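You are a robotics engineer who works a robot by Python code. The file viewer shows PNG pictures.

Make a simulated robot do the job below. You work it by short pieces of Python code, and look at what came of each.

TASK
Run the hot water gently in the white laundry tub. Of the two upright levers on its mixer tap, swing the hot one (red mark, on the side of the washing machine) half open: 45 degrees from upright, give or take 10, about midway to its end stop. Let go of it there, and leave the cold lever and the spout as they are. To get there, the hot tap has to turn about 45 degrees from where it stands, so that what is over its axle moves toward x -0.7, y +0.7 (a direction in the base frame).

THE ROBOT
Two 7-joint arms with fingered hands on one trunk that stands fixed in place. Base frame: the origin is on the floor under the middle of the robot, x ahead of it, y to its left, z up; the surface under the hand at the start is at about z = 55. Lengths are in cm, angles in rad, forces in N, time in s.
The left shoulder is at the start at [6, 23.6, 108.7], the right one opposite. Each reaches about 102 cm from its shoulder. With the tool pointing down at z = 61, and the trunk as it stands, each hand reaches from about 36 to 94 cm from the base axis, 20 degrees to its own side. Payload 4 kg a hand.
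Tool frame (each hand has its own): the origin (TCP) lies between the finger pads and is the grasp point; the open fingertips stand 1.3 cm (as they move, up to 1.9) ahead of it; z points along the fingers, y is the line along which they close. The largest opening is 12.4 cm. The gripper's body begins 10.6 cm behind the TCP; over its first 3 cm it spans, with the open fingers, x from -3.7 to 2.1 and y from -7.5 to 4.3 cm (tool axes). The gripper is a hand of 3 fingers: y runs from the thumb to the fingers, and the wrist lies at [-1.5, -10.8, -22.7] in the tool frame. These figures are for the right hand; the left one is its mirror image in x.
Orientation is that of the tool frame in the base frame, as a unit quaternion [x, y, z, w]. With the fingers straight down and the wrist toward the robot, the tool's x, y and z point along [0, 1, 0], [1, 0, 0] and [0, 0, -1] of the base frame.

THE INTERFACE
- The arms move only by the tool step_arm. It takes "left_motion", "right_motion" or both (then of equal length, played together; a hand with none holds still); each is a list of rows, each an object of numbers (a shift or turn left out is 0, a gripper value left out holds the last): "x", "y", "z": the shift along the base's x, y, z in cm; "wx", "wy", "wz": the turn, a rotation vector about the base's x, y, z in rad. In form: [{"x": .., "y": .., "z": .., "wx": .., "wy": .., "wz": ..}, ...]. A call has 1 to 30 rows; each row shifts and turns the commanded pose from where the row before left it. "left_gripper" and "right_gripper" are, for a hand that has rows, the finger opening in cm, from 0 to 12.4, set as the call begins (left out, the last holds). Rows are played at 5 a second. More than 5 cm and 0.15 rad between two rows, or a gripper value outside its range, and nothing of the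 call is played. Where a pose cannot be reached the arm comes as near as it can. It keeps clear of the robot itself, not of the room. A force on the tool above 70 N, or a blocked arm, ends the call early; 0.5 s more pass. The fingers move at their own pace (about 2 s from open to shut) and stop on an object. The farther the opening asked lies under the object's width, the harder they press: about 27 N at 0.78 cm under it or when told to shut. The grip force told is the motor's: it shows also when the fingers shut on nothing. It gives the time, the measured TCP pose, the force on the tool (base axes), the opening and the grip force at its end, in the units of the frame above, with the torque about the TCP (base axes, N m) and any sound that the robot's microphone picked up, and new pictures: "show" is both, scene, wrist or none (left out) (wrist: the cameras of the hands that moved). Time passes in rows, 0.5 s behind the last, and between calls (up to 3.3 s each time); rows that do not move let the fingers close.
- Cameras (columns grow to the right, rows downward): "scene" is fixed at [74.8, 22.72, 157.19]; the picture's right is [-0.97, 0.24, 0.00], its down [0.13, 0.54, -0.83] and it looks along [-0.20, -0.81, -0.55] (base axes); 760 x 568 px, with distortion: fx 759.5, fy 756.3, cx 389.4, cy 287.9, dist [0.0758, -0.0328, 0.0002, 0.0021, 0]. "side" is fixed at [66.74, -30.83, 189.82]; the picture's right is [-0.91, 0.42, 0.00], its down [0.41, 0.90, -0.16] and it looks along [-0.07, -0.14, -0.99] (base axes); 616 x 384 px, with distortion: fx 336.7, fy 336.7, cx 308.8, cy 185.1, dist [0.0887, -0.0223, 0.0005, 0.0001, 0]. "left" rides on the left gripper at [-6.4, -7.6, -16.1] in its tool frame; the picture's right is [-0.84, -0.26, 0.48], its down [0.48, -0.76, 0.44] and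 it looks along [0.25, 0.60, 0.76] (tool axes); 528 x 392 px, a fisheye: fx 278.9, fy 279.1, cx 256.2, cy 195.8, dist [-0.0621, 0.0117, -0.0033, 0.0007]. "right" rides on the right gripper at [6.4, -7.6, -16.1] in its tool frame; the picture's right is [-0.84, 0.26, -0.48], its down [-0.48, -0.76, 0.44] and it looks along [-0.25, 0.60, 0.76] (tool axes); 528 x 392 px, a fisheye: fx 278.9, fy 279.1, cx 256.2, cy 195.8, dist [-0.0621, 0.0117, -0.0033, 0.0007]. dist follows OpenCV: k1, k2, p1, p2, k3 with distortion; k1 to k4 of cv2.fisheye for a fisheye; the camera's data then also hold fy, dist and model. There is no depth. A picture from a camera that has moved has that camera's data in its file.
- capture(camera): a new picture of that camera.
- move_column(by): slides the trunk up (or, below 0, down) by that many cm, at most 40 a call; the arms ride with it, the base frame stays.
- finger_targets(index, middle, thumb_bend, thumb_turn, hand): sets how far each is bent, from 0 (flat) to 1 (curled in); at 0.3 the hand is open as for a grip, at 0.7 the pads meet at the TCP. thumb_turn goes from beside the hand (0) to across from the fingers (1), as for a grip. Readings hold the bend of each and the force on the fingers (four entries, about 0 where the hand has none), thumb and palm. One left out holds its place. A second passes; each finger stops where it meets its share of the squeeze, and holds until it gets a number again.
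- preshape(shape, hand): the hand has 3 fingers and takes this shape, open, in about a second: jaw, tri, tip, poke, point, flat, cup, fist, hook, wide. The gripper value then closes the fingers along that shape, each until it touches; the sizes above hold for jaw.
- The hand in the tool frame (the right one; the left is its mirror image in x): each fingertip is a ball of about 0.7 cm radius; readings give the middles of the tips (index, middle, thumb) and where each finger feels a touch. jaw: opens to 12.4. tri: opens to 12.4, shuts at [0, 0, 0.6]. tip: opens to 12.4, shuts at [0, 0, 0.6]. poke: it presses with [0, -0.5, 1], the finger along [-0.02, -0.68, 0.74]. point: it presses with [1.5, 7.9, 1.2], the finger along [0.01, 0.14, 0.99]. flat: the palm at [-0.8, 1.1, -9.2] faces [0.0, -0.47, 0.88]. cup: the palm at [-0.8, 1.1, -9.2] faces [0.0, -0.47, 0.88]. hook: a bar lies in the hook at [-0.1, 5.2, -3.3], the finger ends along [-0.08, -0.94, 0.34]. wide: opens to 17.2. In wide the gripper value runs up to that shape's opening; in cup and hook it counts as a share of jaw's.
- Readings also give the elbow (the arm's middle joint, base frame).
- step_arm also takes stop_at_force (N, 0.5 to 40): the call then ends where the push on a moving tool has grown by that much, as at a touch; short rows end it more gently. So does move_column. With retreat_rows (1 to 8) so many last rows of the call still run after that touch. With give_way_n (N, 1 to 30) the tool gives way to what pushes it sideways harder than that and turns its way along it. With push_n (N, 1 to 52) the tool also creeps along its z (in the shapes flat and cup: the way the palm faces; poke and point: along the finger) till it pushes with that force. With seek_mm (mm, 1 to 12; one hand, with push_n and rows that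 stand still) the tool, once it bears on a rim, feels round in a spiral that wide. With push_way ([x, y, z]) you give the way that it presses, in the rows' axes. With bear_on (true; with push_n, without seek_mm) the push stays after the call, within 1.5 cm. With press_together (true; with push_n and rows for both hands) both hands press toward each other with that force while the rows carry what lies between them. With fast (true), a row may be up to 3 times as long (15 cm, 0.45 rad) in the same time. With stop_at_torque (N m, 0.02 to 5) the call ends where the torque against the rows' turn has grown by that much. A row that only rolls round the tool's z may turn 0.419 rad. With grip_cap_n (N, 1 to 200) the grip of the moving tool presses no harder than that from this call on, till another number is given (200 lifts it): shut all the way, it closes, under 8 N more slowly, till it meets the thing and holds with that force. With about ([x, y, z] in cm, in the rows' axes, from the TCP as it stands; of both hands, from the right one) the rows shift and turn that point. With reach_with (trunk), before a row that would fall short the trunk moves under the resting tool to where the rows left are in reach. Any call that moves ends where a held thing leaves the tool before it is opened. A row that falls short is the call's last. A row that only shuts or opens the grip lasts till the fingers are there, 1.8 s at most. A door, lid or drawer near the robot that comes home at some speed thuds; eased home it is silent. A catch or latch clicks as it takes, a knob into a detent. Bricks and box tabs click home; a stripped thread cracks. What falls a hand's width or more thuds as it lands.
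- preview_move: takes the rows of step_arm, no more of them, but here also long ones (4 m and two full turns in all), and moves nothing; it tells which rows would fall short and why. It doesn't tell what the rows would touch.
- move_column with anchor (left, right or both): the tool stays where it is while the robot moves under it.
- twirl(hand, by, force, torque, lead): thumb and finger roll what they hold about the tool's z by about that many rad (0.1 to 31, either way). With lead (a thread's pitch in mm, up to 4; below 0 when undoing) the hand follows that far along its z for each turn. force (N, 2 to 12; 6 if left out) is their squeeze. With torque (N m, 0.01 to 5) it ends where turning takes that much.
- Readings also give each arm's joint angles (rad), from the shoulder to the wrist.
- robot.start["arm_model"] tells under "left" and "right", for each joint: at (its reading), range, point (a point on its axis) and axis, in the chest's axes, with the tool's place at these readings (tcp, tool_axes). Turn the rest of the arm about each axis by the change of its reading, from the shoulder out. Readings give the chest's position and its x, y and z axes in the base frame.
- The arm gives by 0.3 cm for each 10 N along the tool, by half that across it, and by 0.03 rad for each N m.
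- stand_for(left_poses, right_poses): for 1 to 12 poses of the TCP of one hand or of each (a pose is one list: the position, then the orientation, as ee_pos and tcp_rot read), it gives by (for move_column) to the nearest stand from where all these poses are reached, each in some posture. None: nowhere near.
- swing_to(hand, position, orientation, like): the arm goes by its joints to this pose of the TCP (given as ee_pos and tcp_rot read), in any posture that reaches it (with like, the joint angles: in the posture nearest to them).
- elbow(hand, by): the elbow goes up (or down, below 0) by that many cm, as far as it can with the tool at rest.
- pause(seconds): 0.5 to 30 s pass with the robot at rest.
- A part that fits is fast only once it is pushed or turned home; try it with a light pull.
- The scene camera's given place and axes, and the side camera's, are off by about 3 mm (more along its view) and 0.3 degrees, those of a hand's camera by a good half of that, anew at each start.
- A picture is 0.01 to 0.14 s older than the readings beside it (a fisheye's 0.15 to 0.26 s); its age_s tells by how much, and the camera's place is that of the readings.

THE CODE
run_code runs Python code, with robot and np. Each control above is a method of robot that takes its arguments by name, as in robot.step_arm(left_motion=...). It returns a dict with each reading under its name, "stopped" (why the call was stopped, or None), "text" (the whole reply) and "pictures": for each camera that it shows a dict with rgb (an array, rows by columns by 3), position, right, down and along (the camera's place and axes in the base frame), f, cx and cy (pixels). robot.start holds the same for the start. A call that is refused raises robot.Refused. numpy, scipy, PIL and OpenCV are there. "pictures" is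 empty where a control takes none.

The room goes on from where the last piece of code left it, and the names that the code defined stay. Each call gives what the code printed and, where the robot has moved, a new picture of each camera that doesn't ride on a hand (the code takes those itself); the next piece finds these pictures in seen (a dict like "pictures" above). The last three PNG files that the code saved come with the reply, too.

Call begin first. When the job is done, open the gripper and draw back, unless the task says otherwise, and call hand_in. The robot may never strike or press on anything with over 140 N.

Request:
begin()

```text
The code runs in /workdir/runs/start0.
clock: 0.0
left_ee_pos: [61.26, -7.77, 118.01]
left_tcp_rot: [0.707, 0.707, -0.001, -0.002]
left_contact_force: [0.1, -0.4, 0.0]
left_torque: [0.01, 0.03, 0.0]
left_gripper_width: 12.36
left_gripper_force: 0.1
left_shape: jaw
left_bend: [0.3, 0.3, 0.3, 0.98]
left_finger forces: [0.0, 0.1, 0.0, 0.0, 0.0, 0.0]
left_fingertips: [[-0.81, 6.88, 0.41], [0.92, 6.88, 0.53], [0.01, -6.91, 0.28]]
left_joint angles: [-0.724, 0.534, -0.009, 1.477, -0.815, 0.967, 1.026]
left_elbow: [23.88, 19.99, 144.19]
right_ee_pos: [46.65, -54.1, 111.18]
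right_tcp_rot: [0.707, 0.707, -0.001, -0.001]
right_contact_force: [-0.2, -0.7, 0.0]
right_torque: [0.0, 0.0, 0.02]
right_gripper_width: 12.37
right_gripper_force: 0.1
right_shape: jaw
right_bend: [0.3, 0.3, 0.3, 0.98]
right_finger forces: [0.0, 0.1, 0.0, 0.0, 0.0, 0.1]
right_fingertips: [[0.8, 6.93, 0.51], [-0.87, 6.87, 0.47], [0.02, -6.94, 0.22]]
right_joint angles: [0.609, -0.106, -0.01, 1.92, 0.218, 0.625, -0.869]
right_elbow: [5.56, -37.4, 146.33]
trunk travel left (down, up): [-45.0, 14.0]
chest position: [0.21, -0.15, 108.72]
chest axes: [[1.0, -0.0002, -0.0014], [0.0002, 1.0, 0.0012], [0.0014, -0.0012, 1.0]]
at 0 s; pictures: scene, side
```

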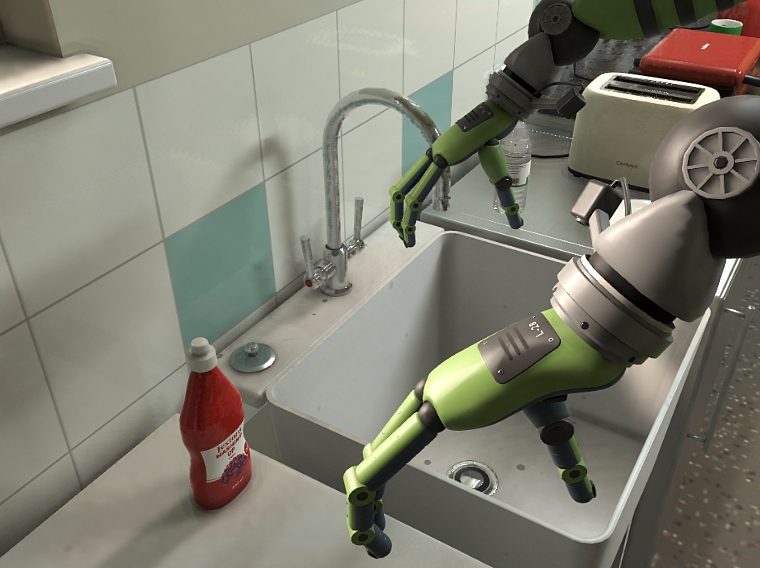

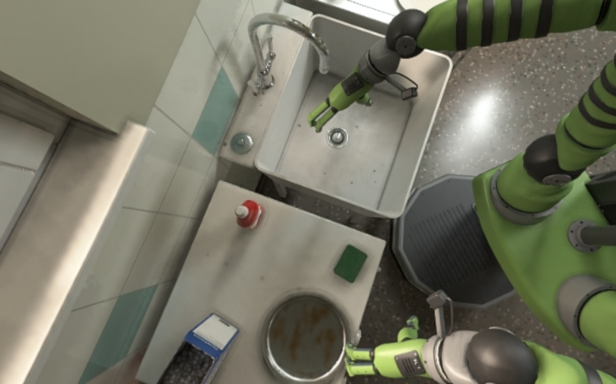

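```python
import cv2, os
from PIL import Image
print(robot.start.keys())
P=robot.start['pictures']
for k,v in P.items():
    print(k,{a:(b if a!='rgb' else b.shape) for a,b in v.items()})
print(robot.start['arm_model'])
def save(name,img,box=None,s=1):
    im=Image.fromarray(img)
    if box: im=im.crop(box)
    if s!=1: im=im.resize((int(im.width*s),int(im.height*s)),Image.LANCZOS)
    im.save(name)
save('a.png',P['scene']['rgb'],(270,170,410,320),6)
save('b.png',P['side']['rgb'],(220,0,340,120),7)
r=robot.capture(camera='right')
print(r.keys()); print(r['text'])
save('c.png',r['pictures']['right']['rgb'],None,2)
```

```text
dict_keys(['stopped', 'text', 'clock', 'left_ee_pos', 'left_tcp_rot', 'left_contact_force', 'left_torque', 'left_gripper_width', 'left_gripper_force', 'left_shape', 'left_bend', 'left_finger forces', 'left_fingertips', 'left_joint angles', 'left_elbow', 'right_ee_pos', 'right_tcp_rot', 'right_contact_force', 'right_torque', 'right_gripper_width', 'right_gripper_force', 'right_shape', 'right_bend', 'right_finger forces', 'right_fingertips', 'right_joint angles', 'right_elbow', 'trunk travel left (down, up)', 'chest position', 'chest axes', 'pictures', 'arm_model'])
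scene {'position': array([ 74.8 ,  22.72, 157.19]), 'right': array([-0.9712,  0.2382,  0.    ]), 'down': array([ 0.1322,  0.5389, -0.832 ]), 'along': array([-0.1982, -0.808 , -0.5548]), 'f': 759.5, 'cx': 389.4, 'cy': 287.9, 'fy': 756.3, 'dist': array([ 0.0758, -0.0328,  0.0002,  0.0021,  0.    ]), 'model': 'radial', 'age_s': 0.105, 'rgb': (568, 760, 3)}
right {'position': array([ 39.07, -47.76, 127.26]), 'right': array([ 0.2564, -0.8378,  0.482 ]), 'down': array([-0.7604, -0.4828, -0.4344]), 'along': array([ 0.5966, -0.2552, -0.7609]), 'f': 278.9, 'cx': 256.2, 'cy': 195.8, 'fy': 279.1, 'dist': array([-0.0621,  0.0117, -0.0033,  0.0007]), 'model': 'fisheye', 'age_s': 0.208, 'rgb': (392, 528, 3)}
left {'position': array([ 53.64, -14.11, 134.07]), 'right': array([-0.2586, -0.8369, -0.4825]), 'down': array([-0.7594,  0.4848, -0.434 ]), 'along': array([ 0.597 ,  0.2542, -0.7609]), 'f': 278.9, 'cx': 256.2, 'cy': 195.8, 'fy': 279.1, 'dist': array([-0.0621,  0.0117, -0.0033,  0.0007]), 'model': 'fisheye', 'age_s': 0.247, 'rgb': (392, 528, 3)}
side {'position': array([ 66.74, -30.83, 189.82]), 'right': array([-0.9076,  0.4198,  0.    ]), 'down': array([ 0.4147,  0.8966, -0.1551]), 'along': array([-0.0651, -0.1408, -0.9879]), 'f': 336.7, 'cx': 308.8, 'cy': 185.1, 'fy': 336.7, 'dist': array([ 0.0887, -0.0223,  0.0005,  0.0001,  0.    ]), 'model': 'radial', 'age_s': 0.105, 'rgb': (384, 616, 3)}
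{'left': {'at': [-0.72484, 0.53459, -0.00803, 1.47637, -0.81524, 0.96656, 1.02556], 'range': [[-2.25147, 2.25147], [-1.46608, 2.05949], [-2.56563, 2.56563], [0.03491, 2.56563], [-2.86234, 2.86234], [-2.00713, 2.00713], [-3.00197, 3.00197]], 'point': [[5.87, 17.77, -16.15], [5.85, 23.69, 0.01], [10.38, 23.43, 11.04], [23.51, 20.08, 35.66], [32.88, 11.89, 37.07], [50.12, -5.9, 32.15], [54.35, -5.9, 26.56]], 'axis': [[-0.0013, 0.344, 0.939], [0.6633, 0.703, -0.2566], [-0.3801, 0.0211, -0.9247], [0.6581, 0.7087, -0.2543], [-0.6829, 0.7041, 0.1948], [0.6821, 0.519, 0.5151], [-0.6033, 0.0012, 0.7976]], 'slides': [False, False, False, False, False, False, False], 'tcp': [60.92, -7.44, 9.5], 'tool_axes': [[0.0003, 1.0, -0.0013], [1.0, -0.0003, 0.0018], [0.0018, -0.0013, -1.0]]}, 'right': {'at': [0.60964, -0.10612, -0.011, 1.92021, 0.21729, 0.62518, -0.86917], 'range': [[-2.25147, 2.25147], [-1.46608, 2.05949], [-2.56563, 2.56563], [0.03491, 2.56563], [-2.86234, 2.86234], [-2.00713, 2.00713], [-3.00197, 3.00197]], 'point': [[5.87, -17.55, -16.11], [5.85, -23.43, 0.06], [4.8, -26.81, 11.46], [5.52, -36.96, 37.66], [15.68, -44.1, 36.08], [35.64, -55.41, 25.52], [39.86, -55.42, 19.93]], 'axis': [[0.0013, 0.3418, -0.9398], [0.5722, 0.7705, 0.281], [-0.0882, -0.2829, 0.9551], [0.5811, 0.7642, 0.28], [0.7904, -0.4477, -0.4182], [0.6093, 0.6461, 0.4597], [0.6032, -0.0013, -0.7976]], 'slides': [False, False, False, False, False, False, False], 'tcp': [46.44, -53.94, 2.86], 'tool_axes': [[0.0002, 1.0, -0.0015], [1.0, -0.0002, 0.0017], [0.0017, -0.0015, -1.0]]}}
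dict_keys(['stopped', 'text', 'taken', 'pictures'])
taken
at 0 s; pictures: a.png, b.png, c.png
```

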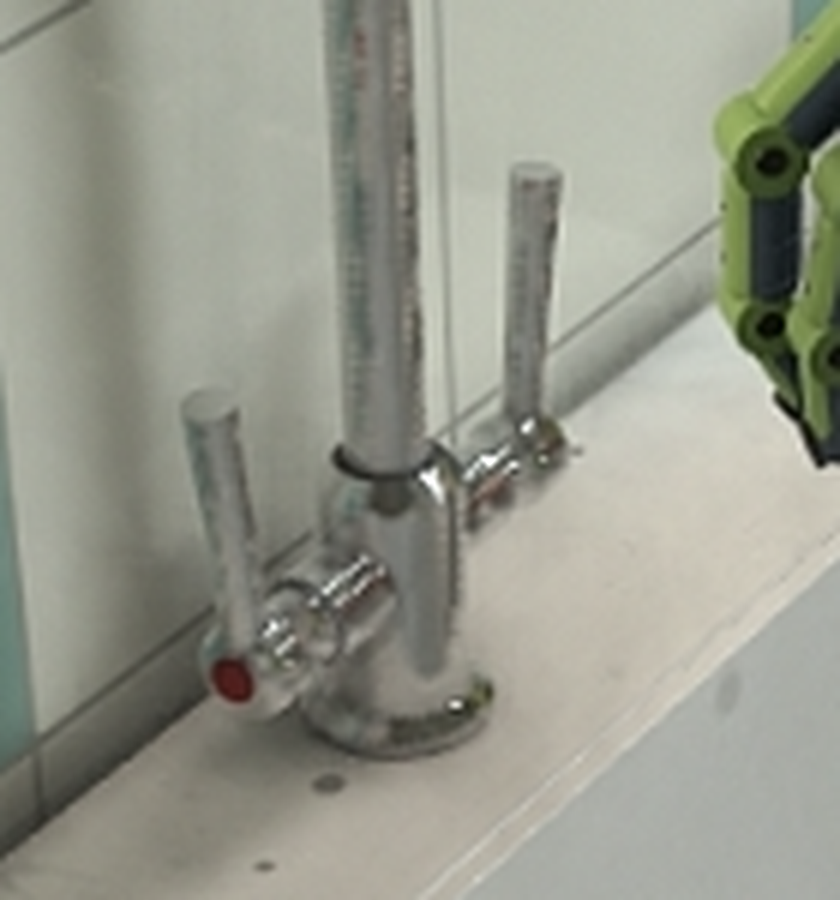

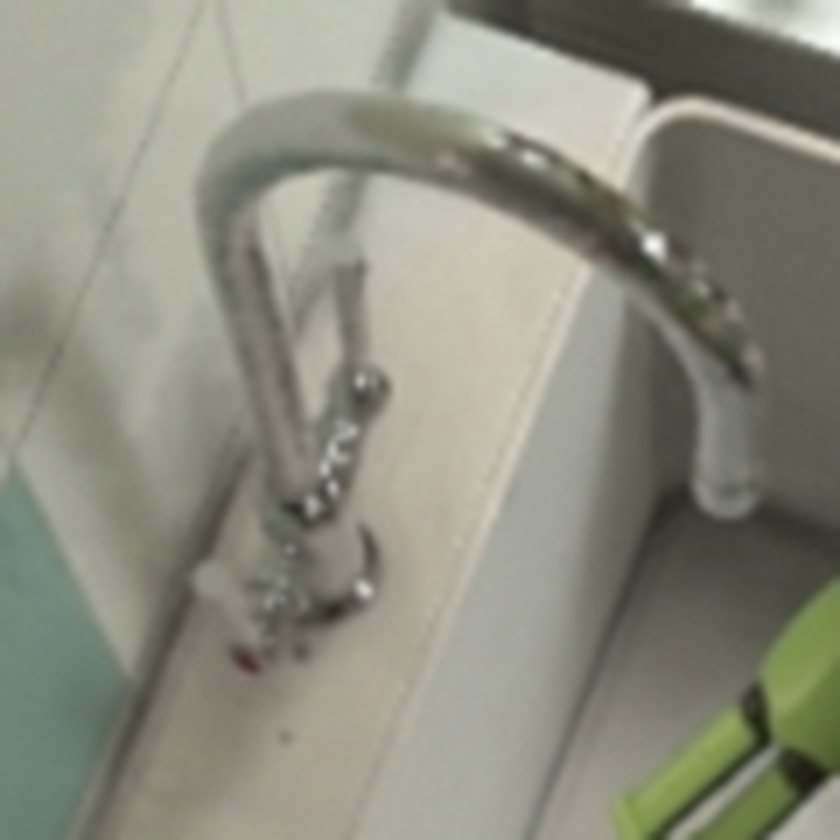

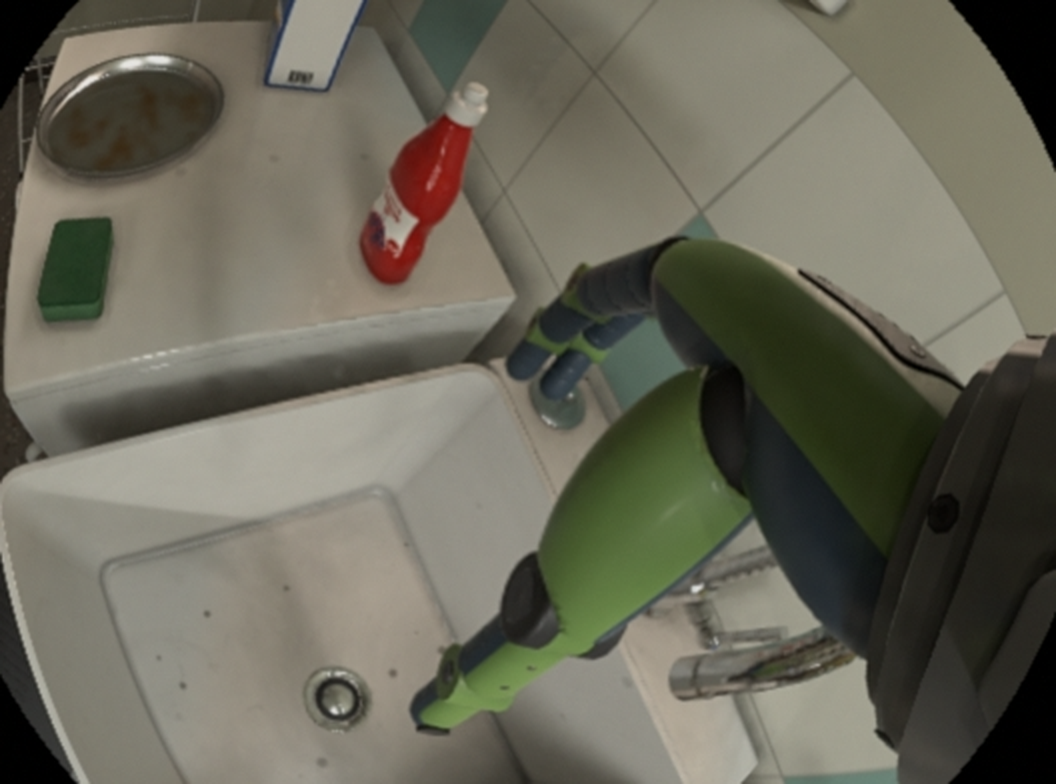

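```python
from scipy.spatial.transform import Rotation as Rot
def Kmat(c): return np.array([[c['f'],0,c['cx']],[0,c.get('fy',c['f']),c['cy']],[0,0,1.]])
def Rc(c): return np.array([c['right'],c['down'],c['along']])
def ray(c,uv):
    p=np.array(uv,float).reshape(1,1,2)
    if c['model']=='fisheye': n=cv2.fisheye.undistortPoints(p,Kmat(c),np.array(c['dist']))
    else: n=cv2.undistortPoints(p,Kmat(c),np.array(c['dist']))
    d=Rc(c).T@np.array([*n.ravel(),1]); return np.array(c['position']),d/np.linalg.norm(d)
def proj(c,X):
    X=np.atleast_2d(np.array(X,float)); Y=(X-c['position'])@Rc(c).T
    if c['model']=='fisheye': uv,_=cv2.fisheye.projectPoints(Y.reshape(-1,1,3),np.zeros(3),np.zeros(3),Kmat(c),np.array(c['dist']))
    else: uv,_=cv2.projectPoints(Y,np.zeros(3),np.zeros(3),Kmat(c),np.array(c['dist']))
    return uv.reshape(-1,2)
def tri(obs):
    A=np.zeros((3,3));b=np.zeros(3);rs=[]
    for c,uv in obs:
        o,d=ray(c,uv);M=np.eye(3)-np.outer(d,d);A+=M;b+=M@o;rs.append((o,M))
    X=np.linalg.solve(A,b)
    return X.round(2),[round(float(np.linalg.norm(M@(X-o))),2) for o,M in rs]
def onz(c,uv,z):
    o,d=ray(c,uv); return (o+d*(z-o[2])/d[2]).round(2)
def un(p,x0,y0,s): return (x0+(p[0]+.5)/s-.5,y0+(p[1]+.5)/s-.5)
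S=P['scene'];D=P['side'];Rr=P['right']
for n,a,b in [('red',(231,680),(246,659)),('hot top',(210,405),(210,580)),('cold top',(536,172),(342,250)),('cold hub',(540,445),(366,388)),('spot',(328,783),(299,654)),('spot2',(264,866),(286,738))]:
    print(n,tri([(S,un(a,270,170,6)),(D,un(b,220,0,7))]))
print('spout end',tri([(S,(441,207)),(D,un((725,495),220,0,7)),(Rr,(340,339))]))
print('plug',tri([(S,(252,349)),(D,(241,142))]))
print('bottle top',tri([(S,(200,343)),(D,(240,211)),(Rr,(238,45))]))
print('drain',tri([(S,(473,479)),(D,(337,137)),(Rr,(168,349))]))
save('c.png',P['left']['rgb'],None,2)
save('a.png',S['rgb'],None,2)
save('b.png',D['rgb'],None,2.5)
```

```text
red (array([ 63.4 , -77.56,  91.38]), [0.01, 0.01])
hot top (array([ 63.58, -77.06, 100.03]), [0.08, 0.08])
cold top (array([ 53.01, -87.68, 100.05]), [0.11, 0.11])
cold hub (array([ 53.42, -86.37,  92.14]), [0.18, 0.18])
spot (array([ 60.87, -78.99,  86.7 ]), [0.06, 0.06])
spot2 (array([ 63.1 , -75.59,  86.67]), [0.0, 0.0])
spout end (array([ 44.89, -68.58, 106.7 ]), [0.36, 0.24, 0.44])
plug (array([ 73.44, -66.27,  88.66]), [0.02, 0.02])
bottle top (array([ 79.07, -43.91, 107.31]), [0.31, 0.18, 0.31])
drain (array([ 39.02, -62.8 ,  56.22]), [0.07, 0.33, 0.29])
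at 0 s; pictures: c.png, a.png, b.png
```

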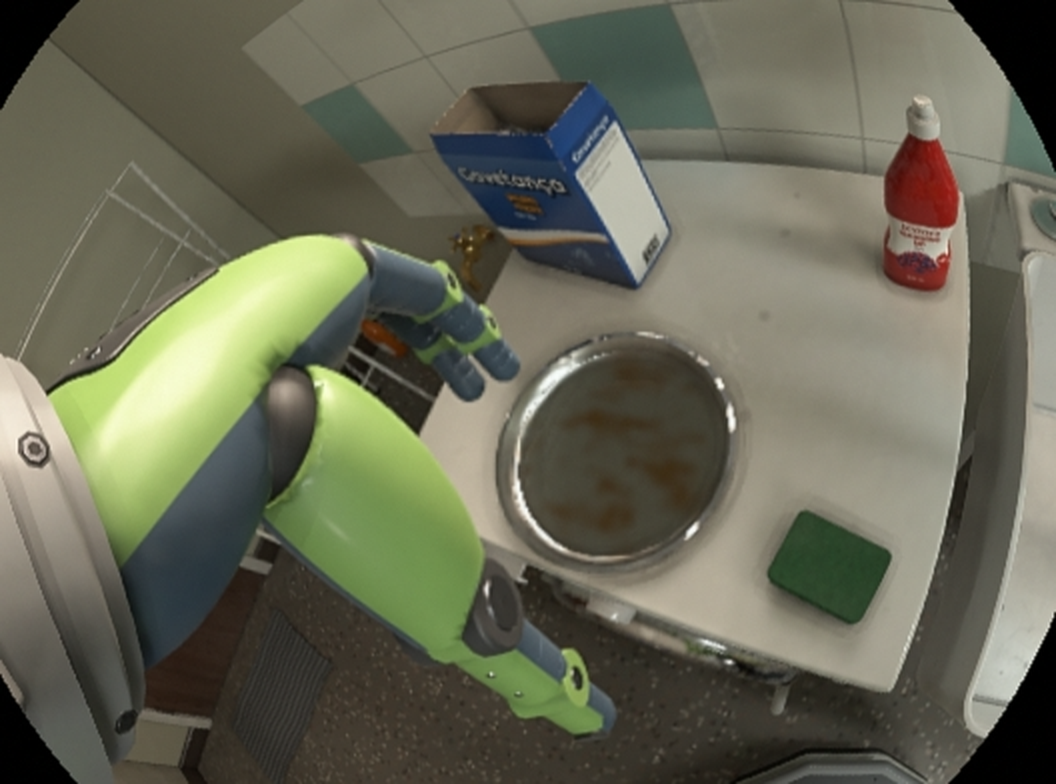

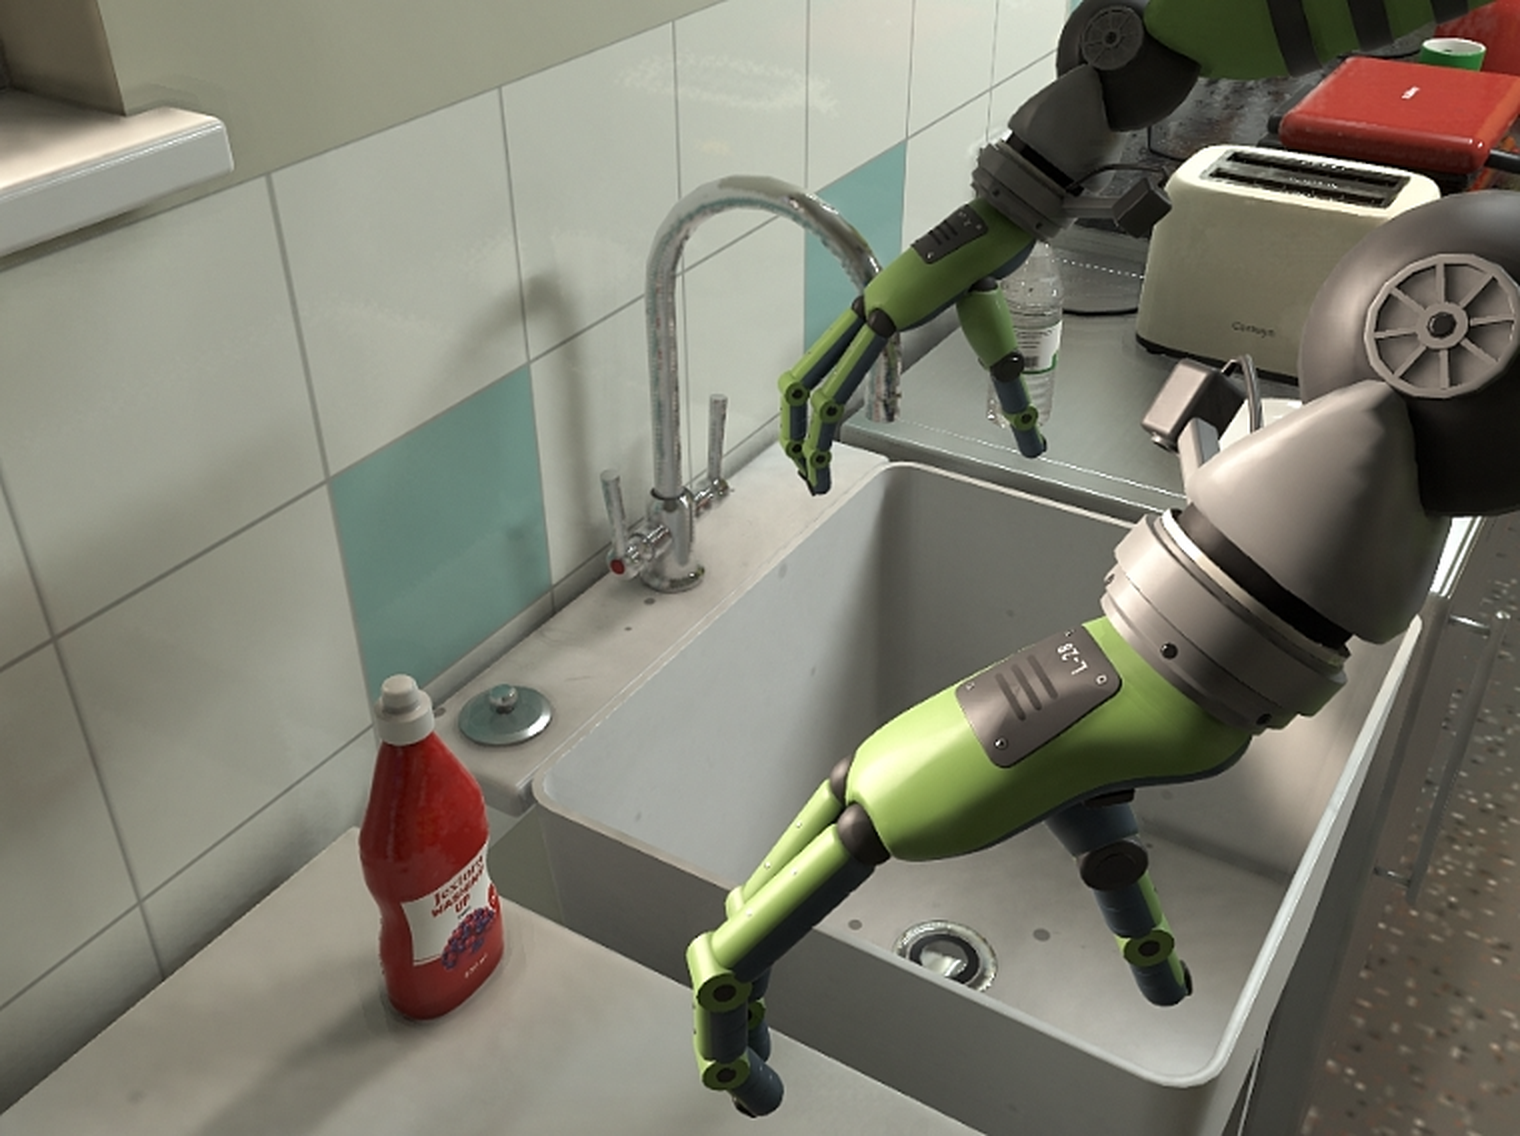

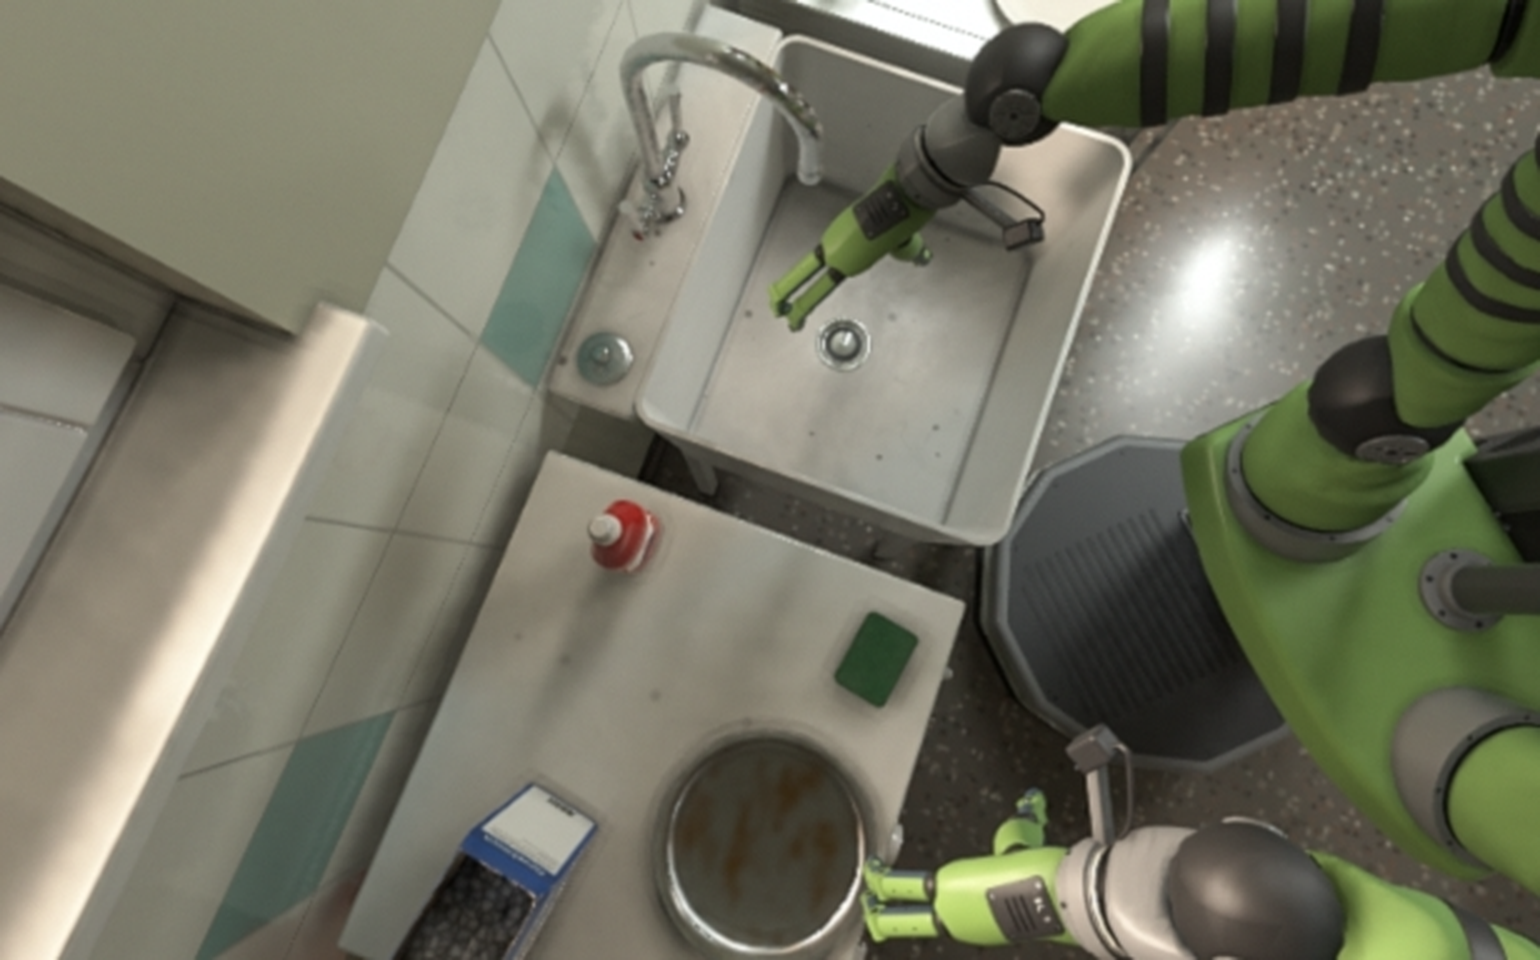

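```python
A=np.array([0.7054,0.7088,0]);F=np.array([-0.7088,0.7054,0]);Z=np.array([0,0,1.]);O=np.array([58.3,-82.37,0])
def T(X): X=np.array(X)-O; return np.array([X@A,X@F,X@Z]).round(2)
def W(a,f,z): return O+a*A+f*F+z*Z
for n,a,b in [('tile1',(329,482),(480,342)),('tile2',(528,363),(555,166)),('tile3',(269,174),(386,265)),('tile4',(499,87),(489,39)),('sill',(222,120),(322,303))]:
    X,e=tri([(S,un(a,0,0,2)),(D,un(b,0,0,2.5))]);print(n,X,T(X),e)
for n,X in [('red',[63.4,-77.56,91.38]),('hot top',[63.58,-77.06,100.03]),('coldhub',[53.42,-86.37,92.14]),('spout end',[44.89,-68.58,106.7]),('plug',[73.44,-66.27,88.66]),('bottle',[79.07,-43.91,107.31]),('drain',[39.02,-62.8,56.22]),('tcp',robot.start['right_ee_pos']),('shoulder',[6,-23.6,108.7])]: print(n,T(X))
def onplane(c,uv,n,p):
    o,d=ray(c,uv); return o+d*((p-o)@n)/(d@n)
for uv in [(662,400),(662,280),(690,207),(750,190),(820,215),(870,280),(885,410)]:
    print(uv,T(onplane(S,un(uv,0,0,2),A,O)))
for uv in [(640,410),(780,35),(1130,150),(1000,540)]:
    print('rim',T(onz(D,un(uv,0,0,2.5),86.7)))
r=robot.step_arm(right_motion=[{}]*8,right_gripper=4.5)
print(r['text'])
```

```text
tile1 [ 82.57 -65.65 108.41] [ 28.97  -5.41 108.41] [0.0, 0.0]
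tile2 [ 68.59 -79.43 108.75] [  9.34  -5.22 108.75] [0.04, 0.04]
tile3 [ 82.61 -65.44 128.43] [ 29.15  -5.29 128.43] [0.09, 0.09]
tile4 [ 68.63 -79.09 128.58] [  9.61  -5.01 128.58] [0.06, 0.06]
sill [ 85.14 -61.88 132.95] [ 33.46  -4.57 132.95] [1.22, 1.22]
red [ 7.01 -0.22 91.38]
hot top [  7.49   0.   100.03]
coldhub [-6.28  0.64 92.14]
spout end [  0.31  19.23 106.7 ]
plug [22.09  0.63 88.66]
bottle [ 41.91  12.41 107.31]
drain [ 0.27 27.47 56.22]
tcp [ 11.82  28.2  111.18]
shoulder [  4.76  78.53 108.7 ]
(662, 400) [  0.    -0.14 103.01]
(662, 280) [  0.     0.39 113.06]
(690, 207) [  0.     3.13 119.13]
(750, 190) [  0.     8.16 121.28]
(820, 215) [  0.    13.7  120.56]
(870, 280) [ -0.    17.67 116.77]
(885, 410) [  0.    19.24 107.33]
rim [26.6   6.92 86.7 ]
rim [-26.81   6.11  86.7 ]
rim [-26.72  53.94  86.7 ]
rim [26.65 53.96 86.7 ]
clock: 3.9
left_ee_pos: [61.23, -7.73, 118.01]
left_tcp_rot: [0.707, 0.707, -0.001, -0.002]
left_contact_force: [0.3, 0.1, 1.0]
left_mean force: [-0.06, -0.06, 0.01]
left_torque: [0.0, 0.0, 0.04]
left_gripper_width: 12.36
left_gripper_force: 0.1
left_shape: jaw
left_bend: [0.3, 0.3, 0.3, 0.98]
left_finger forces: [0.0, 0.0, 0.0, 0.0, 0.0, 0.0]
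left_fingertips: [[-0.81, 6.88, 0.41], [0.92, 6.88, 0.53], [0.01, -6.91, 0.28]]
left_joint angles: [-0.724, 0.534, -0.007, 1.477, -0.815, 0.969, 1.025]
left_elbow: [23.88, 19.99, 144.19]
right_ee_pos: [46.56, -54.09, 111.34]
right_tcp_rot: [0.707, 0.707, 0.0, -0.002]
right_contact_force: [0.6, -0.8, -0.6]
right_mean force: [0.04, -0.07, 0.06]
right_torque: [0.01, -0.01, 0.0]
right_gripper_width: 4.62
right_gripper_force: 0.1
right_shape: jaw
right_bend: [0.56, 0.56, 0.55, 1.0]
right_finger forces: [0.1, 0.0, 0.1, 0.0, 0.1, 0.0]
right_fingertips: [[0.84, 2.89, 0.42], [-0.86, 3.02, 0.61], [0.08, -3.02, 0.64]]
right_joint angles: [0.609, -0.112, -0.009, 1.922, 0.215, 0.628, -0.864]
right_elbow: [5.6, -36.72, 146.18]
right joints allow a turn about the tool's z of: [3.142, -2.793]
trunk travel left (down, up): [-45.0, 14.0]
chest position: [0.2, -0.14, 108.72]
chest axes: [[1.0, 0.0, -0.0013], [0.0, 1.0, 0.0011], [0.0013, -0.0011, 1.0]]
at 4 s; pictures: scene, side
```

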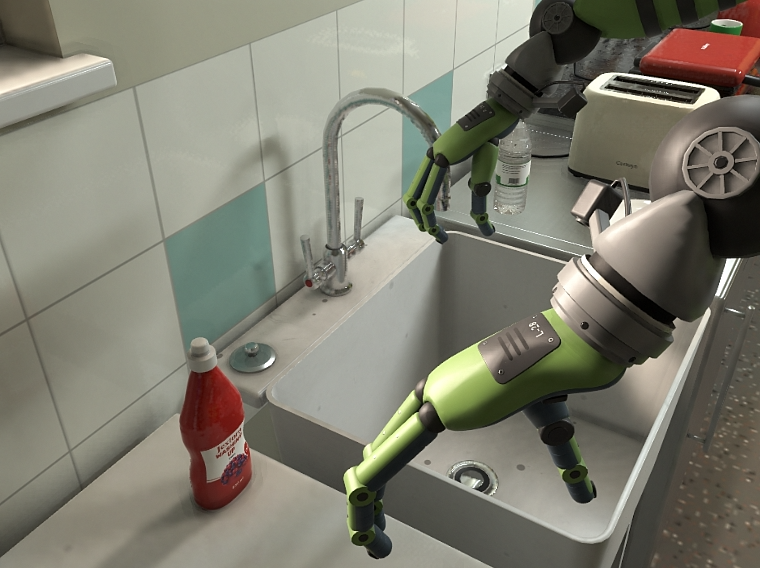

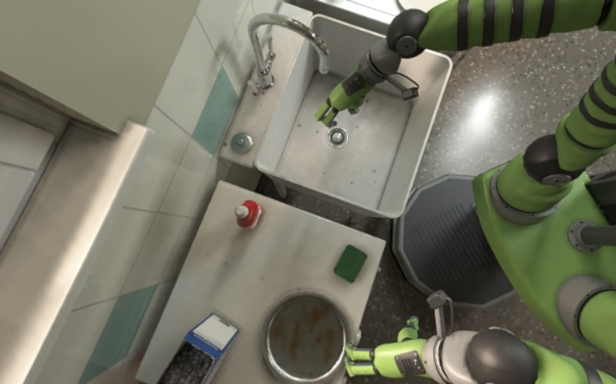

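```python
def pose(r,h='right'): return np.array(r[h+'_ee_pos']),Rot.from_quat(r[h+'_tcp_rot']).as_matrix()
def overlay(name,c,box,s,pts=(),lines=()):
    im=np.array(Image.fromarray(c['rgb']).crop(box).resize((int((box[2]-box[0])*s),int((box[3]-box[1])*s)),Image.LANCZOS))
    f=lambda X:((proj(c,X)-box[:2]+.5)*s-.5)
    for X in pts:
        u=f(X)[0];cv2.circle(im,(int(round(u[0])),int(round(u[1]))),3,(255,0,255),-1)
    for L in lines:
        u=f(L);cv2.polylines(im,[u.round().astype(np.int32)],False,(255,255,0),1,cv2.LINE_AA)
    Image.fromarray(im).save(name)
p,R=pose(r)
tips=[p+R@np.array(t) for t in r['right_fingertips']]
lines=[[p+R@np.array([0,y,z]) for z in (-12,2)] for y in range(-6,9,2)]+[[p+R@np.array([0,y,z]) for y in (-6,8)] for z in range(-12,3,2)]
overlay('a.png',seen['scene'],(380,80,540,260),5.5,tips+[p],lines)
overlay('b.png',seen['side'],(300,50,400,150),8,tips+[p])
c=robot.capture(camera='right')['pictures']['right']
overlay('c.png',c,(0,0,528,392),2,tips+[p])
```

```text
at 4 s; pictures: a.png, b.png, c.png
```

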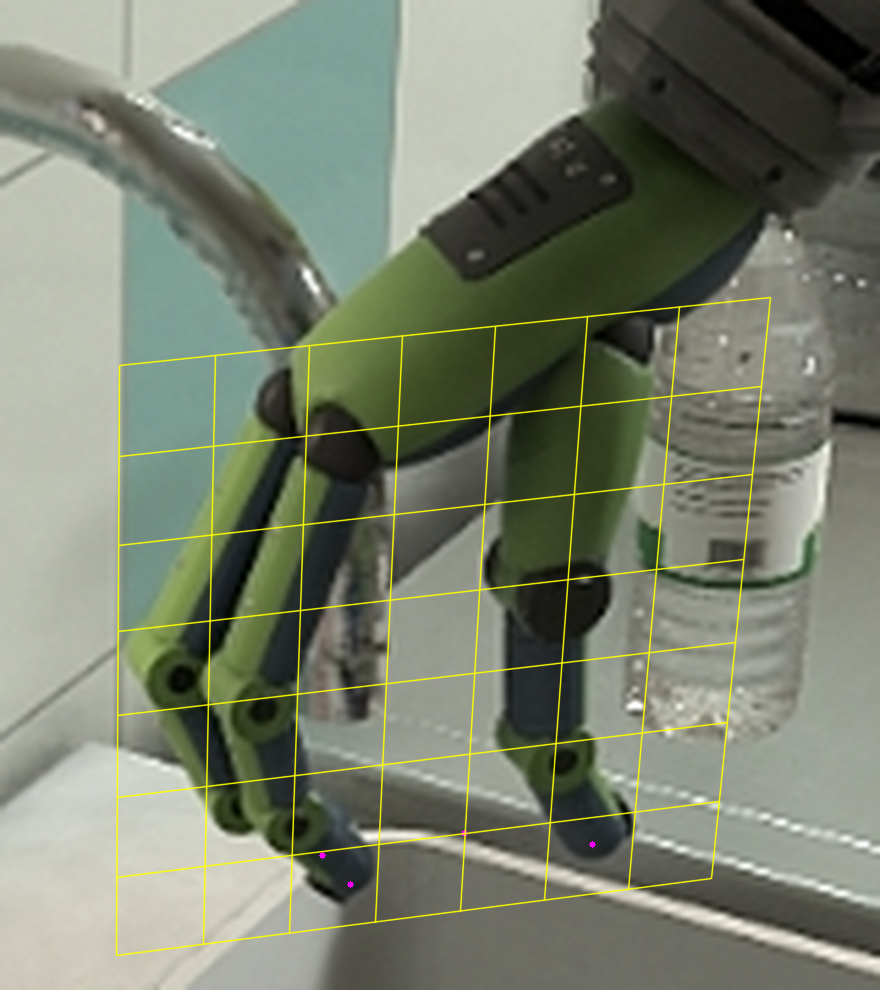

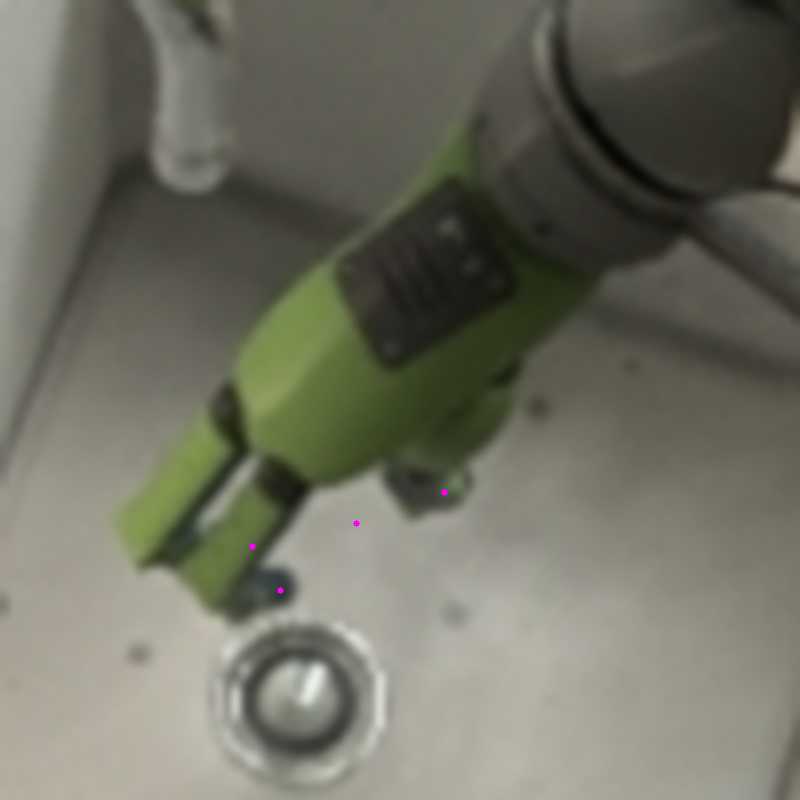

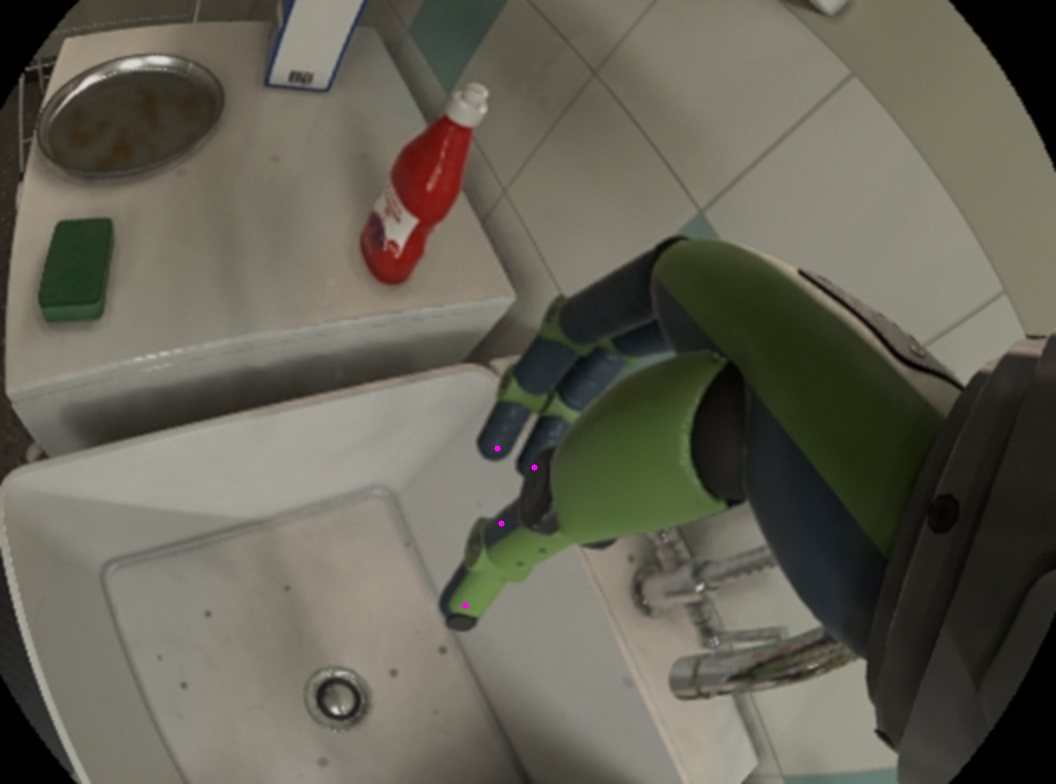

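```python
B=np.array([A,F,Z]).T; B[:,0]/=np.linalg.norm(B[:,0]); B[:,1]/=np.linalg.norm(B[:,1])
def toolR(pitch,yaw):
    p_,y_=np.radians([pitch,yaw])
    z=np.array([-np.sin(y_)*np.cos(p_),-np.cos(y_)*np.cos(p_),-np.sin(p_)])
    y=np.array([-np.cos(y_),np.sin(y_),0]);x=np.cross(y,z)
    return B@np.array([x,y,z]).T
def rows_between(p0,R0,p1,R1,step=2.0,ang=0.1,n=None):
    w=Rot.from_matrix(R1@R0.T).as_rotvec();d=p1-p0
    if n is None: n=max(1,int(np.ceil(max(np.linalg.norm(d)/step,np.linalg.norm(w)/ang))))
    return [dict(zip(['x','y','z','wx','wy','wz'],map(float,[*(d/n),*(w/n)]))) for _ in range(n)]
Rg=toolR(50,20)
grip=W(7.25,0,98.3); pg=grip-Rg@np.array([0,0,0.45])
hub=W(6.1,0,91.5)
Rs=Rot.from_rotvec(-B[:,0]*np.radians(45)).as_matrix()
print('top goes to',T(hub+Rs@(W(7.5,0,100)-hub)))
pe=hub+Rs@(pg-hub);Re=Rs@Rg
p1=W(15,24,110); ppre=pg+B@np.array([1.5,7,3.])
p,R=pose(r)
legs=[(p,R),(p1,Rg),(ppre,Rg),(pg,Rg),(pe,Re)]
rows=[]
for (a0,b0),(a1,b1) in zip(legs[:-1],legs[1:]): rows+=rows_between(a0,b0,a1,b1,n=6)
print(robot.preview_move(right_motion=rows)['text'])
# where wrist, camera, knuckles pass
from scipy.spatial.transform import Slerp
keys={'wrist':[-1.5,-10.8,-22.7],'cam':[6.4,-7.6,-16.1],'pipM':[-1.5,5.8,-4.3],'dipM':[-1.1,4.4,-1],'mcp':[-1,3.7,-10]}
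for (a0,b0),(a1,b1) in zip(legs[:-1],legs[1:]):
    sl=Slerp([0,1],Rot.from_matrix([b0,b1]))
    for t in (0.25,0.5,0.75,1):
        print({k:T(a0+(a1-a0)*t+sl(t).apply(v)).round(1).tolist() for k,v in keys.items()})
    print()
```

```text
top goes to [ 7.5   6.01 97.51]
every row is in reach
right fingertips at the last pose, as now bent (base frame): [[57.5, -75.5, 96.4], [57.7, -75.2, 94.8], [62.7, -72.5, 97.1]]
{'wrist': [6.4, 41.5, 130.8], 'cam': [15.5, 38.4, 126.0], 'pipM': [11.2, 22.1, 116.1], 'dipM': [11.9, 22.9, 112.7], 'mcp': [10.6, 25.2, 121.3]}
{'wrist': [14.3, 44.6, 127.7], 'cam': [20.3, 36.0, 125.2], 'pipM': [8.5, 23.8, 115.6], 'dipM': [10.0, 23.4, 112.4], 'mcp': [9.1, 27.6, 120.4]}
{'wrist': [23.6, 42.3, 126.1], 'cam': [23.5, 31.6, 125.5], 'pipM': [8.2, 27.0, 114.2], 'dipM': [9.7, 25.2, 111.4], 'mcp': [10.3, 30.4, 118.8]}
{'wrist': [30.5, 35.1, 126.4], 'cam': [24.0, 26.5, 126.4], 'pipM': [10.9, 29.7, 112.3], 'dipM': [11.4, 26.9, 110.1], 'mcp': [14.0, 32.0, 117.0]}

{'wrist': [29.0, 30.9, 124.3], 'cam': [22.5, 22.3, 124.4], 'pipM': [9.4, 25.5, 110.2], 'dipM': [9.8, 22.7, 108.0], 'mcp': [12.4, 27.8, 114.9]}
{'wrist': [27.5, 26.7, 122.2], 'cam': [20.9, 18.2, 122.3], 'pipM': [7.8, 21.3, 108.2], 'dipM': [8.3, 18.5, 105.9], 'mcp': [10.9, 23.7, 112.8]}
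{'wrist': [25.9, 22.6, 120.2], 'cam': [19.4, 14.0, 120.2], 'pipM': [6.3, 17.1, 106.1], 'dipM': [6.8, 14.4, 103.8], 'mcp': [9.4, 19.5, 110.8]}
{'wrist': [24.4, 18.4, 118.1], 'cam': [17.8, 9.8, 118.1], 'pipM': [4.7, 12.9, 104.0], 'dipM': [5.2, 10.2, 101.7], 'mcp': [7.8, 15.3, 108.7]}

{'wrist': [24.0, 16.6, 117.3], 'cam': [17.5, 8.0, 117.3], 'pipM': [4.4, 11.2, 103.2], 'dipM': [4.8, 8.4, 101.0], 'mcp': [7.5, 13.6, 107.9]}
{'wrist': [23.6, 14.9, 116.6], 'cam': [17.1, 6.3, 116.6], 'pipM': [4.0, 9.4, 102.5], 'dipM': [4.5, 6.7, 100.2], 'mcp': [7.1, 11.8, 107.2]}
{'wrist': [23.3, 13.1, 115.8], 'cam': [16.7, 4.5, 115.8], 'pipM': [3.6, 7.7, 101.7], 'dipM': [4.1, 4.9, 99.4], 'mcp': [6.7, 10.0, 106.4]}
{'wrist': [22.9, 11.4, 115.1], 'cam': [16.4, 2.8, 115.1], 'pipM': [3.2, 5.9, 101.0], 'dipM': [3.7, 3.2, 98.7], 'mcp': [6.3, 8.3, 105.7]}

{'wrist': [22.9, 15.6, 112.0], 'cam': [16.4, 7.2, 113.7], 'pipM': [3.2, 7.5, 99.2], 'dipM': [3.7, 4.4, 97.6], 'mcp': [6.3, 10.8, 103.4]}
{'wrist': [22.9, 19.3, 108.4], 'cam': [16.4, 11.4, 111.7], 'pipM': [3.2, 8.9, 97.5], 'dipM': [3.7, 5.5, 96.4], 'mcp': [6.3, 12.9, 100.9]}
{'wrist': [22.9, 22.4, 104.4], 'cam': [16.4, 15.2, 109.2], 'pipM': [3.2, 10.0, 95.7], 'dipM': [3.7, 6.4, 95.4], 'mcp': [6.3, 14.6, 98.3]}
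{'wrist': [22.9, 24.7, 100.1], 'cam': [16.4, 18.6, 106.2], 'pipM': [3.2, 10.9, 94.0], 'dipM': [3.7, 7.3, 94.4], 'mcp': [6.3, 15.9, 95.6]}
at 4 s; pictures: scene, side
```

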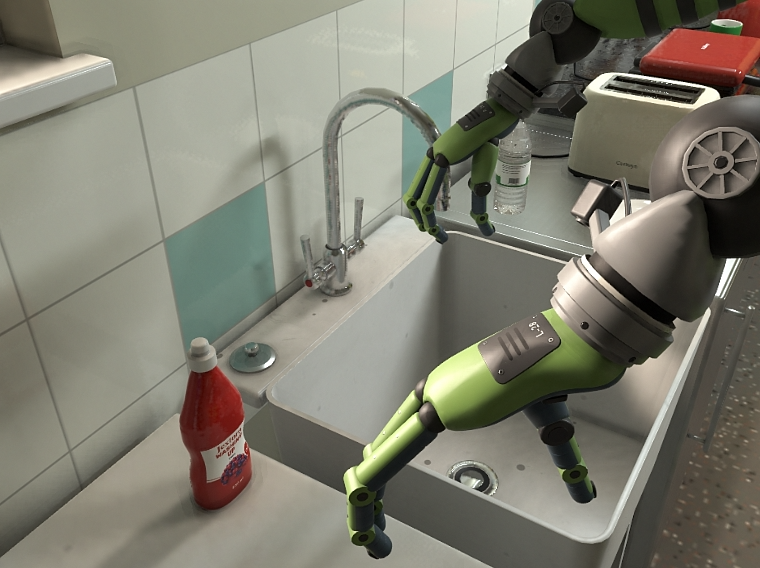

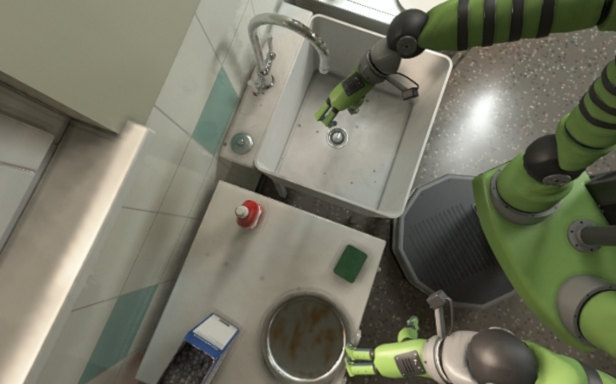

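```python
def brief(r):
    p,R=pose(r)
    print('stopped',r['stopped'],'| tcp(a,f,z)',T(p),'F',(B.T@np.array(r['right_contact_force'])).round(1),'tq',r['right_torque'],'w',r['right_gripper_width'],'gf',r['right_gripper_force'])
    print(' tips',[T(p+R@np.array(t)).tolist() for t in r['right_fingertips']],'ff',r['right_finger forces'])
    print(' q',r['right_joint angles'],'elbow',T(r['right_elbow']))
p,R=pose(r)
rows=rows_between(p,R,p1,Rg,n=30)
r=robot.step_arm(right_motion=rows,show='wrist')
print(r['text']);brief(r)
c1=r['pictures']['right']
overlay('c.png',c1,(0,0,528,392),2,[W(7.49,0,100.03),W(7.01,-.22,91.38)])
```

```text
clock: 14.5
left_ee_pos: [61.28, -7.64, 118.0]
left_tcp_rot: [0.707, 0.707, -0.001, -0.002]
left_contact_force: [-0.4, -0.6, -0.4]
left_torque: [0.04, 0.01, 0.02]
left_gripper_width: 12.36
left_gripper_force: 0.0
left_shape: jaw
left_bend: [0.3, 0.3, 0.3, 0.98]
left_finger forces: [0.0, 0.1, 0.0, 0.1, 0.1, 0.1]
left_fingertips: [[-0.81, 6.88, 0.41], [0.92, 6.88, 0.53], [0.01, -6.91, 0.28]]
left_joint angles: [-0.726, 0.532, -0.007, 1.477, -0.815, 0.969, 1.026]
left_elbow: [23.88, 19.99, 144.19]
right_ee_pos: [52.03, -54.74, 110.3]
right_tcp_rot: [0.794, -0.503, 0.286, 0.185]
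right_contact_force: [0.0, -0.8, 0.4]
right_torque: [-0.01, -0.02, 0.01]
right_gripper_width: 4.6
right_gripper_force: 0.1
right_shape: jaw
right_bend: [0.56, 0.56, 0.55, 1.0]
right_finger forces: [0.0, 0.1, 0.0, 0.0, 0.1, 0.1]
right_fingertips: [[0.84, 2.89, 0.42], [-0.86, 3.02, 0.61], [0.08, -3.02, 0.64]]
right_joint angles: [-0.754, 0.531, -1.147, 1.815, -0.812, 1.246, 3.016]
right_elbow: [24.23, -23.76, 144.2]
right joints allow a turn about the tool's z of: [1.745, -2.793]
trunk travel left (down, up): [-45.0, 14.0]
chest position: [0.26, -0.1, 108.7]
chest axes: [[1.0, 0.0, -0.0019], [0.0001, 1.0, 0.0007], [0.0019, -0.0007, 1.0]]
stopped None | tcp(a,f,z) [ 15.16  23.93 110.3 ] F [-0.6 -0.6  0.4] tq [-0.01, -0.02, 0.01] w 4.6 gf 0.1
 tips [[12.13, 24.06, 110.53], [12.41, 25.22, 109.3], [17.84, 22.46, 109.84]] ff [0.0, 0.1, 0.0, 0.0, 0.1, 0.1]
 q [-0.754, 0.531, -1.147, 1.815, -0.812, 1.246, 3.016] elbow [ 17.51  65.49 144.2 ]
at 14 s; pictures: scene, side, c.png
```

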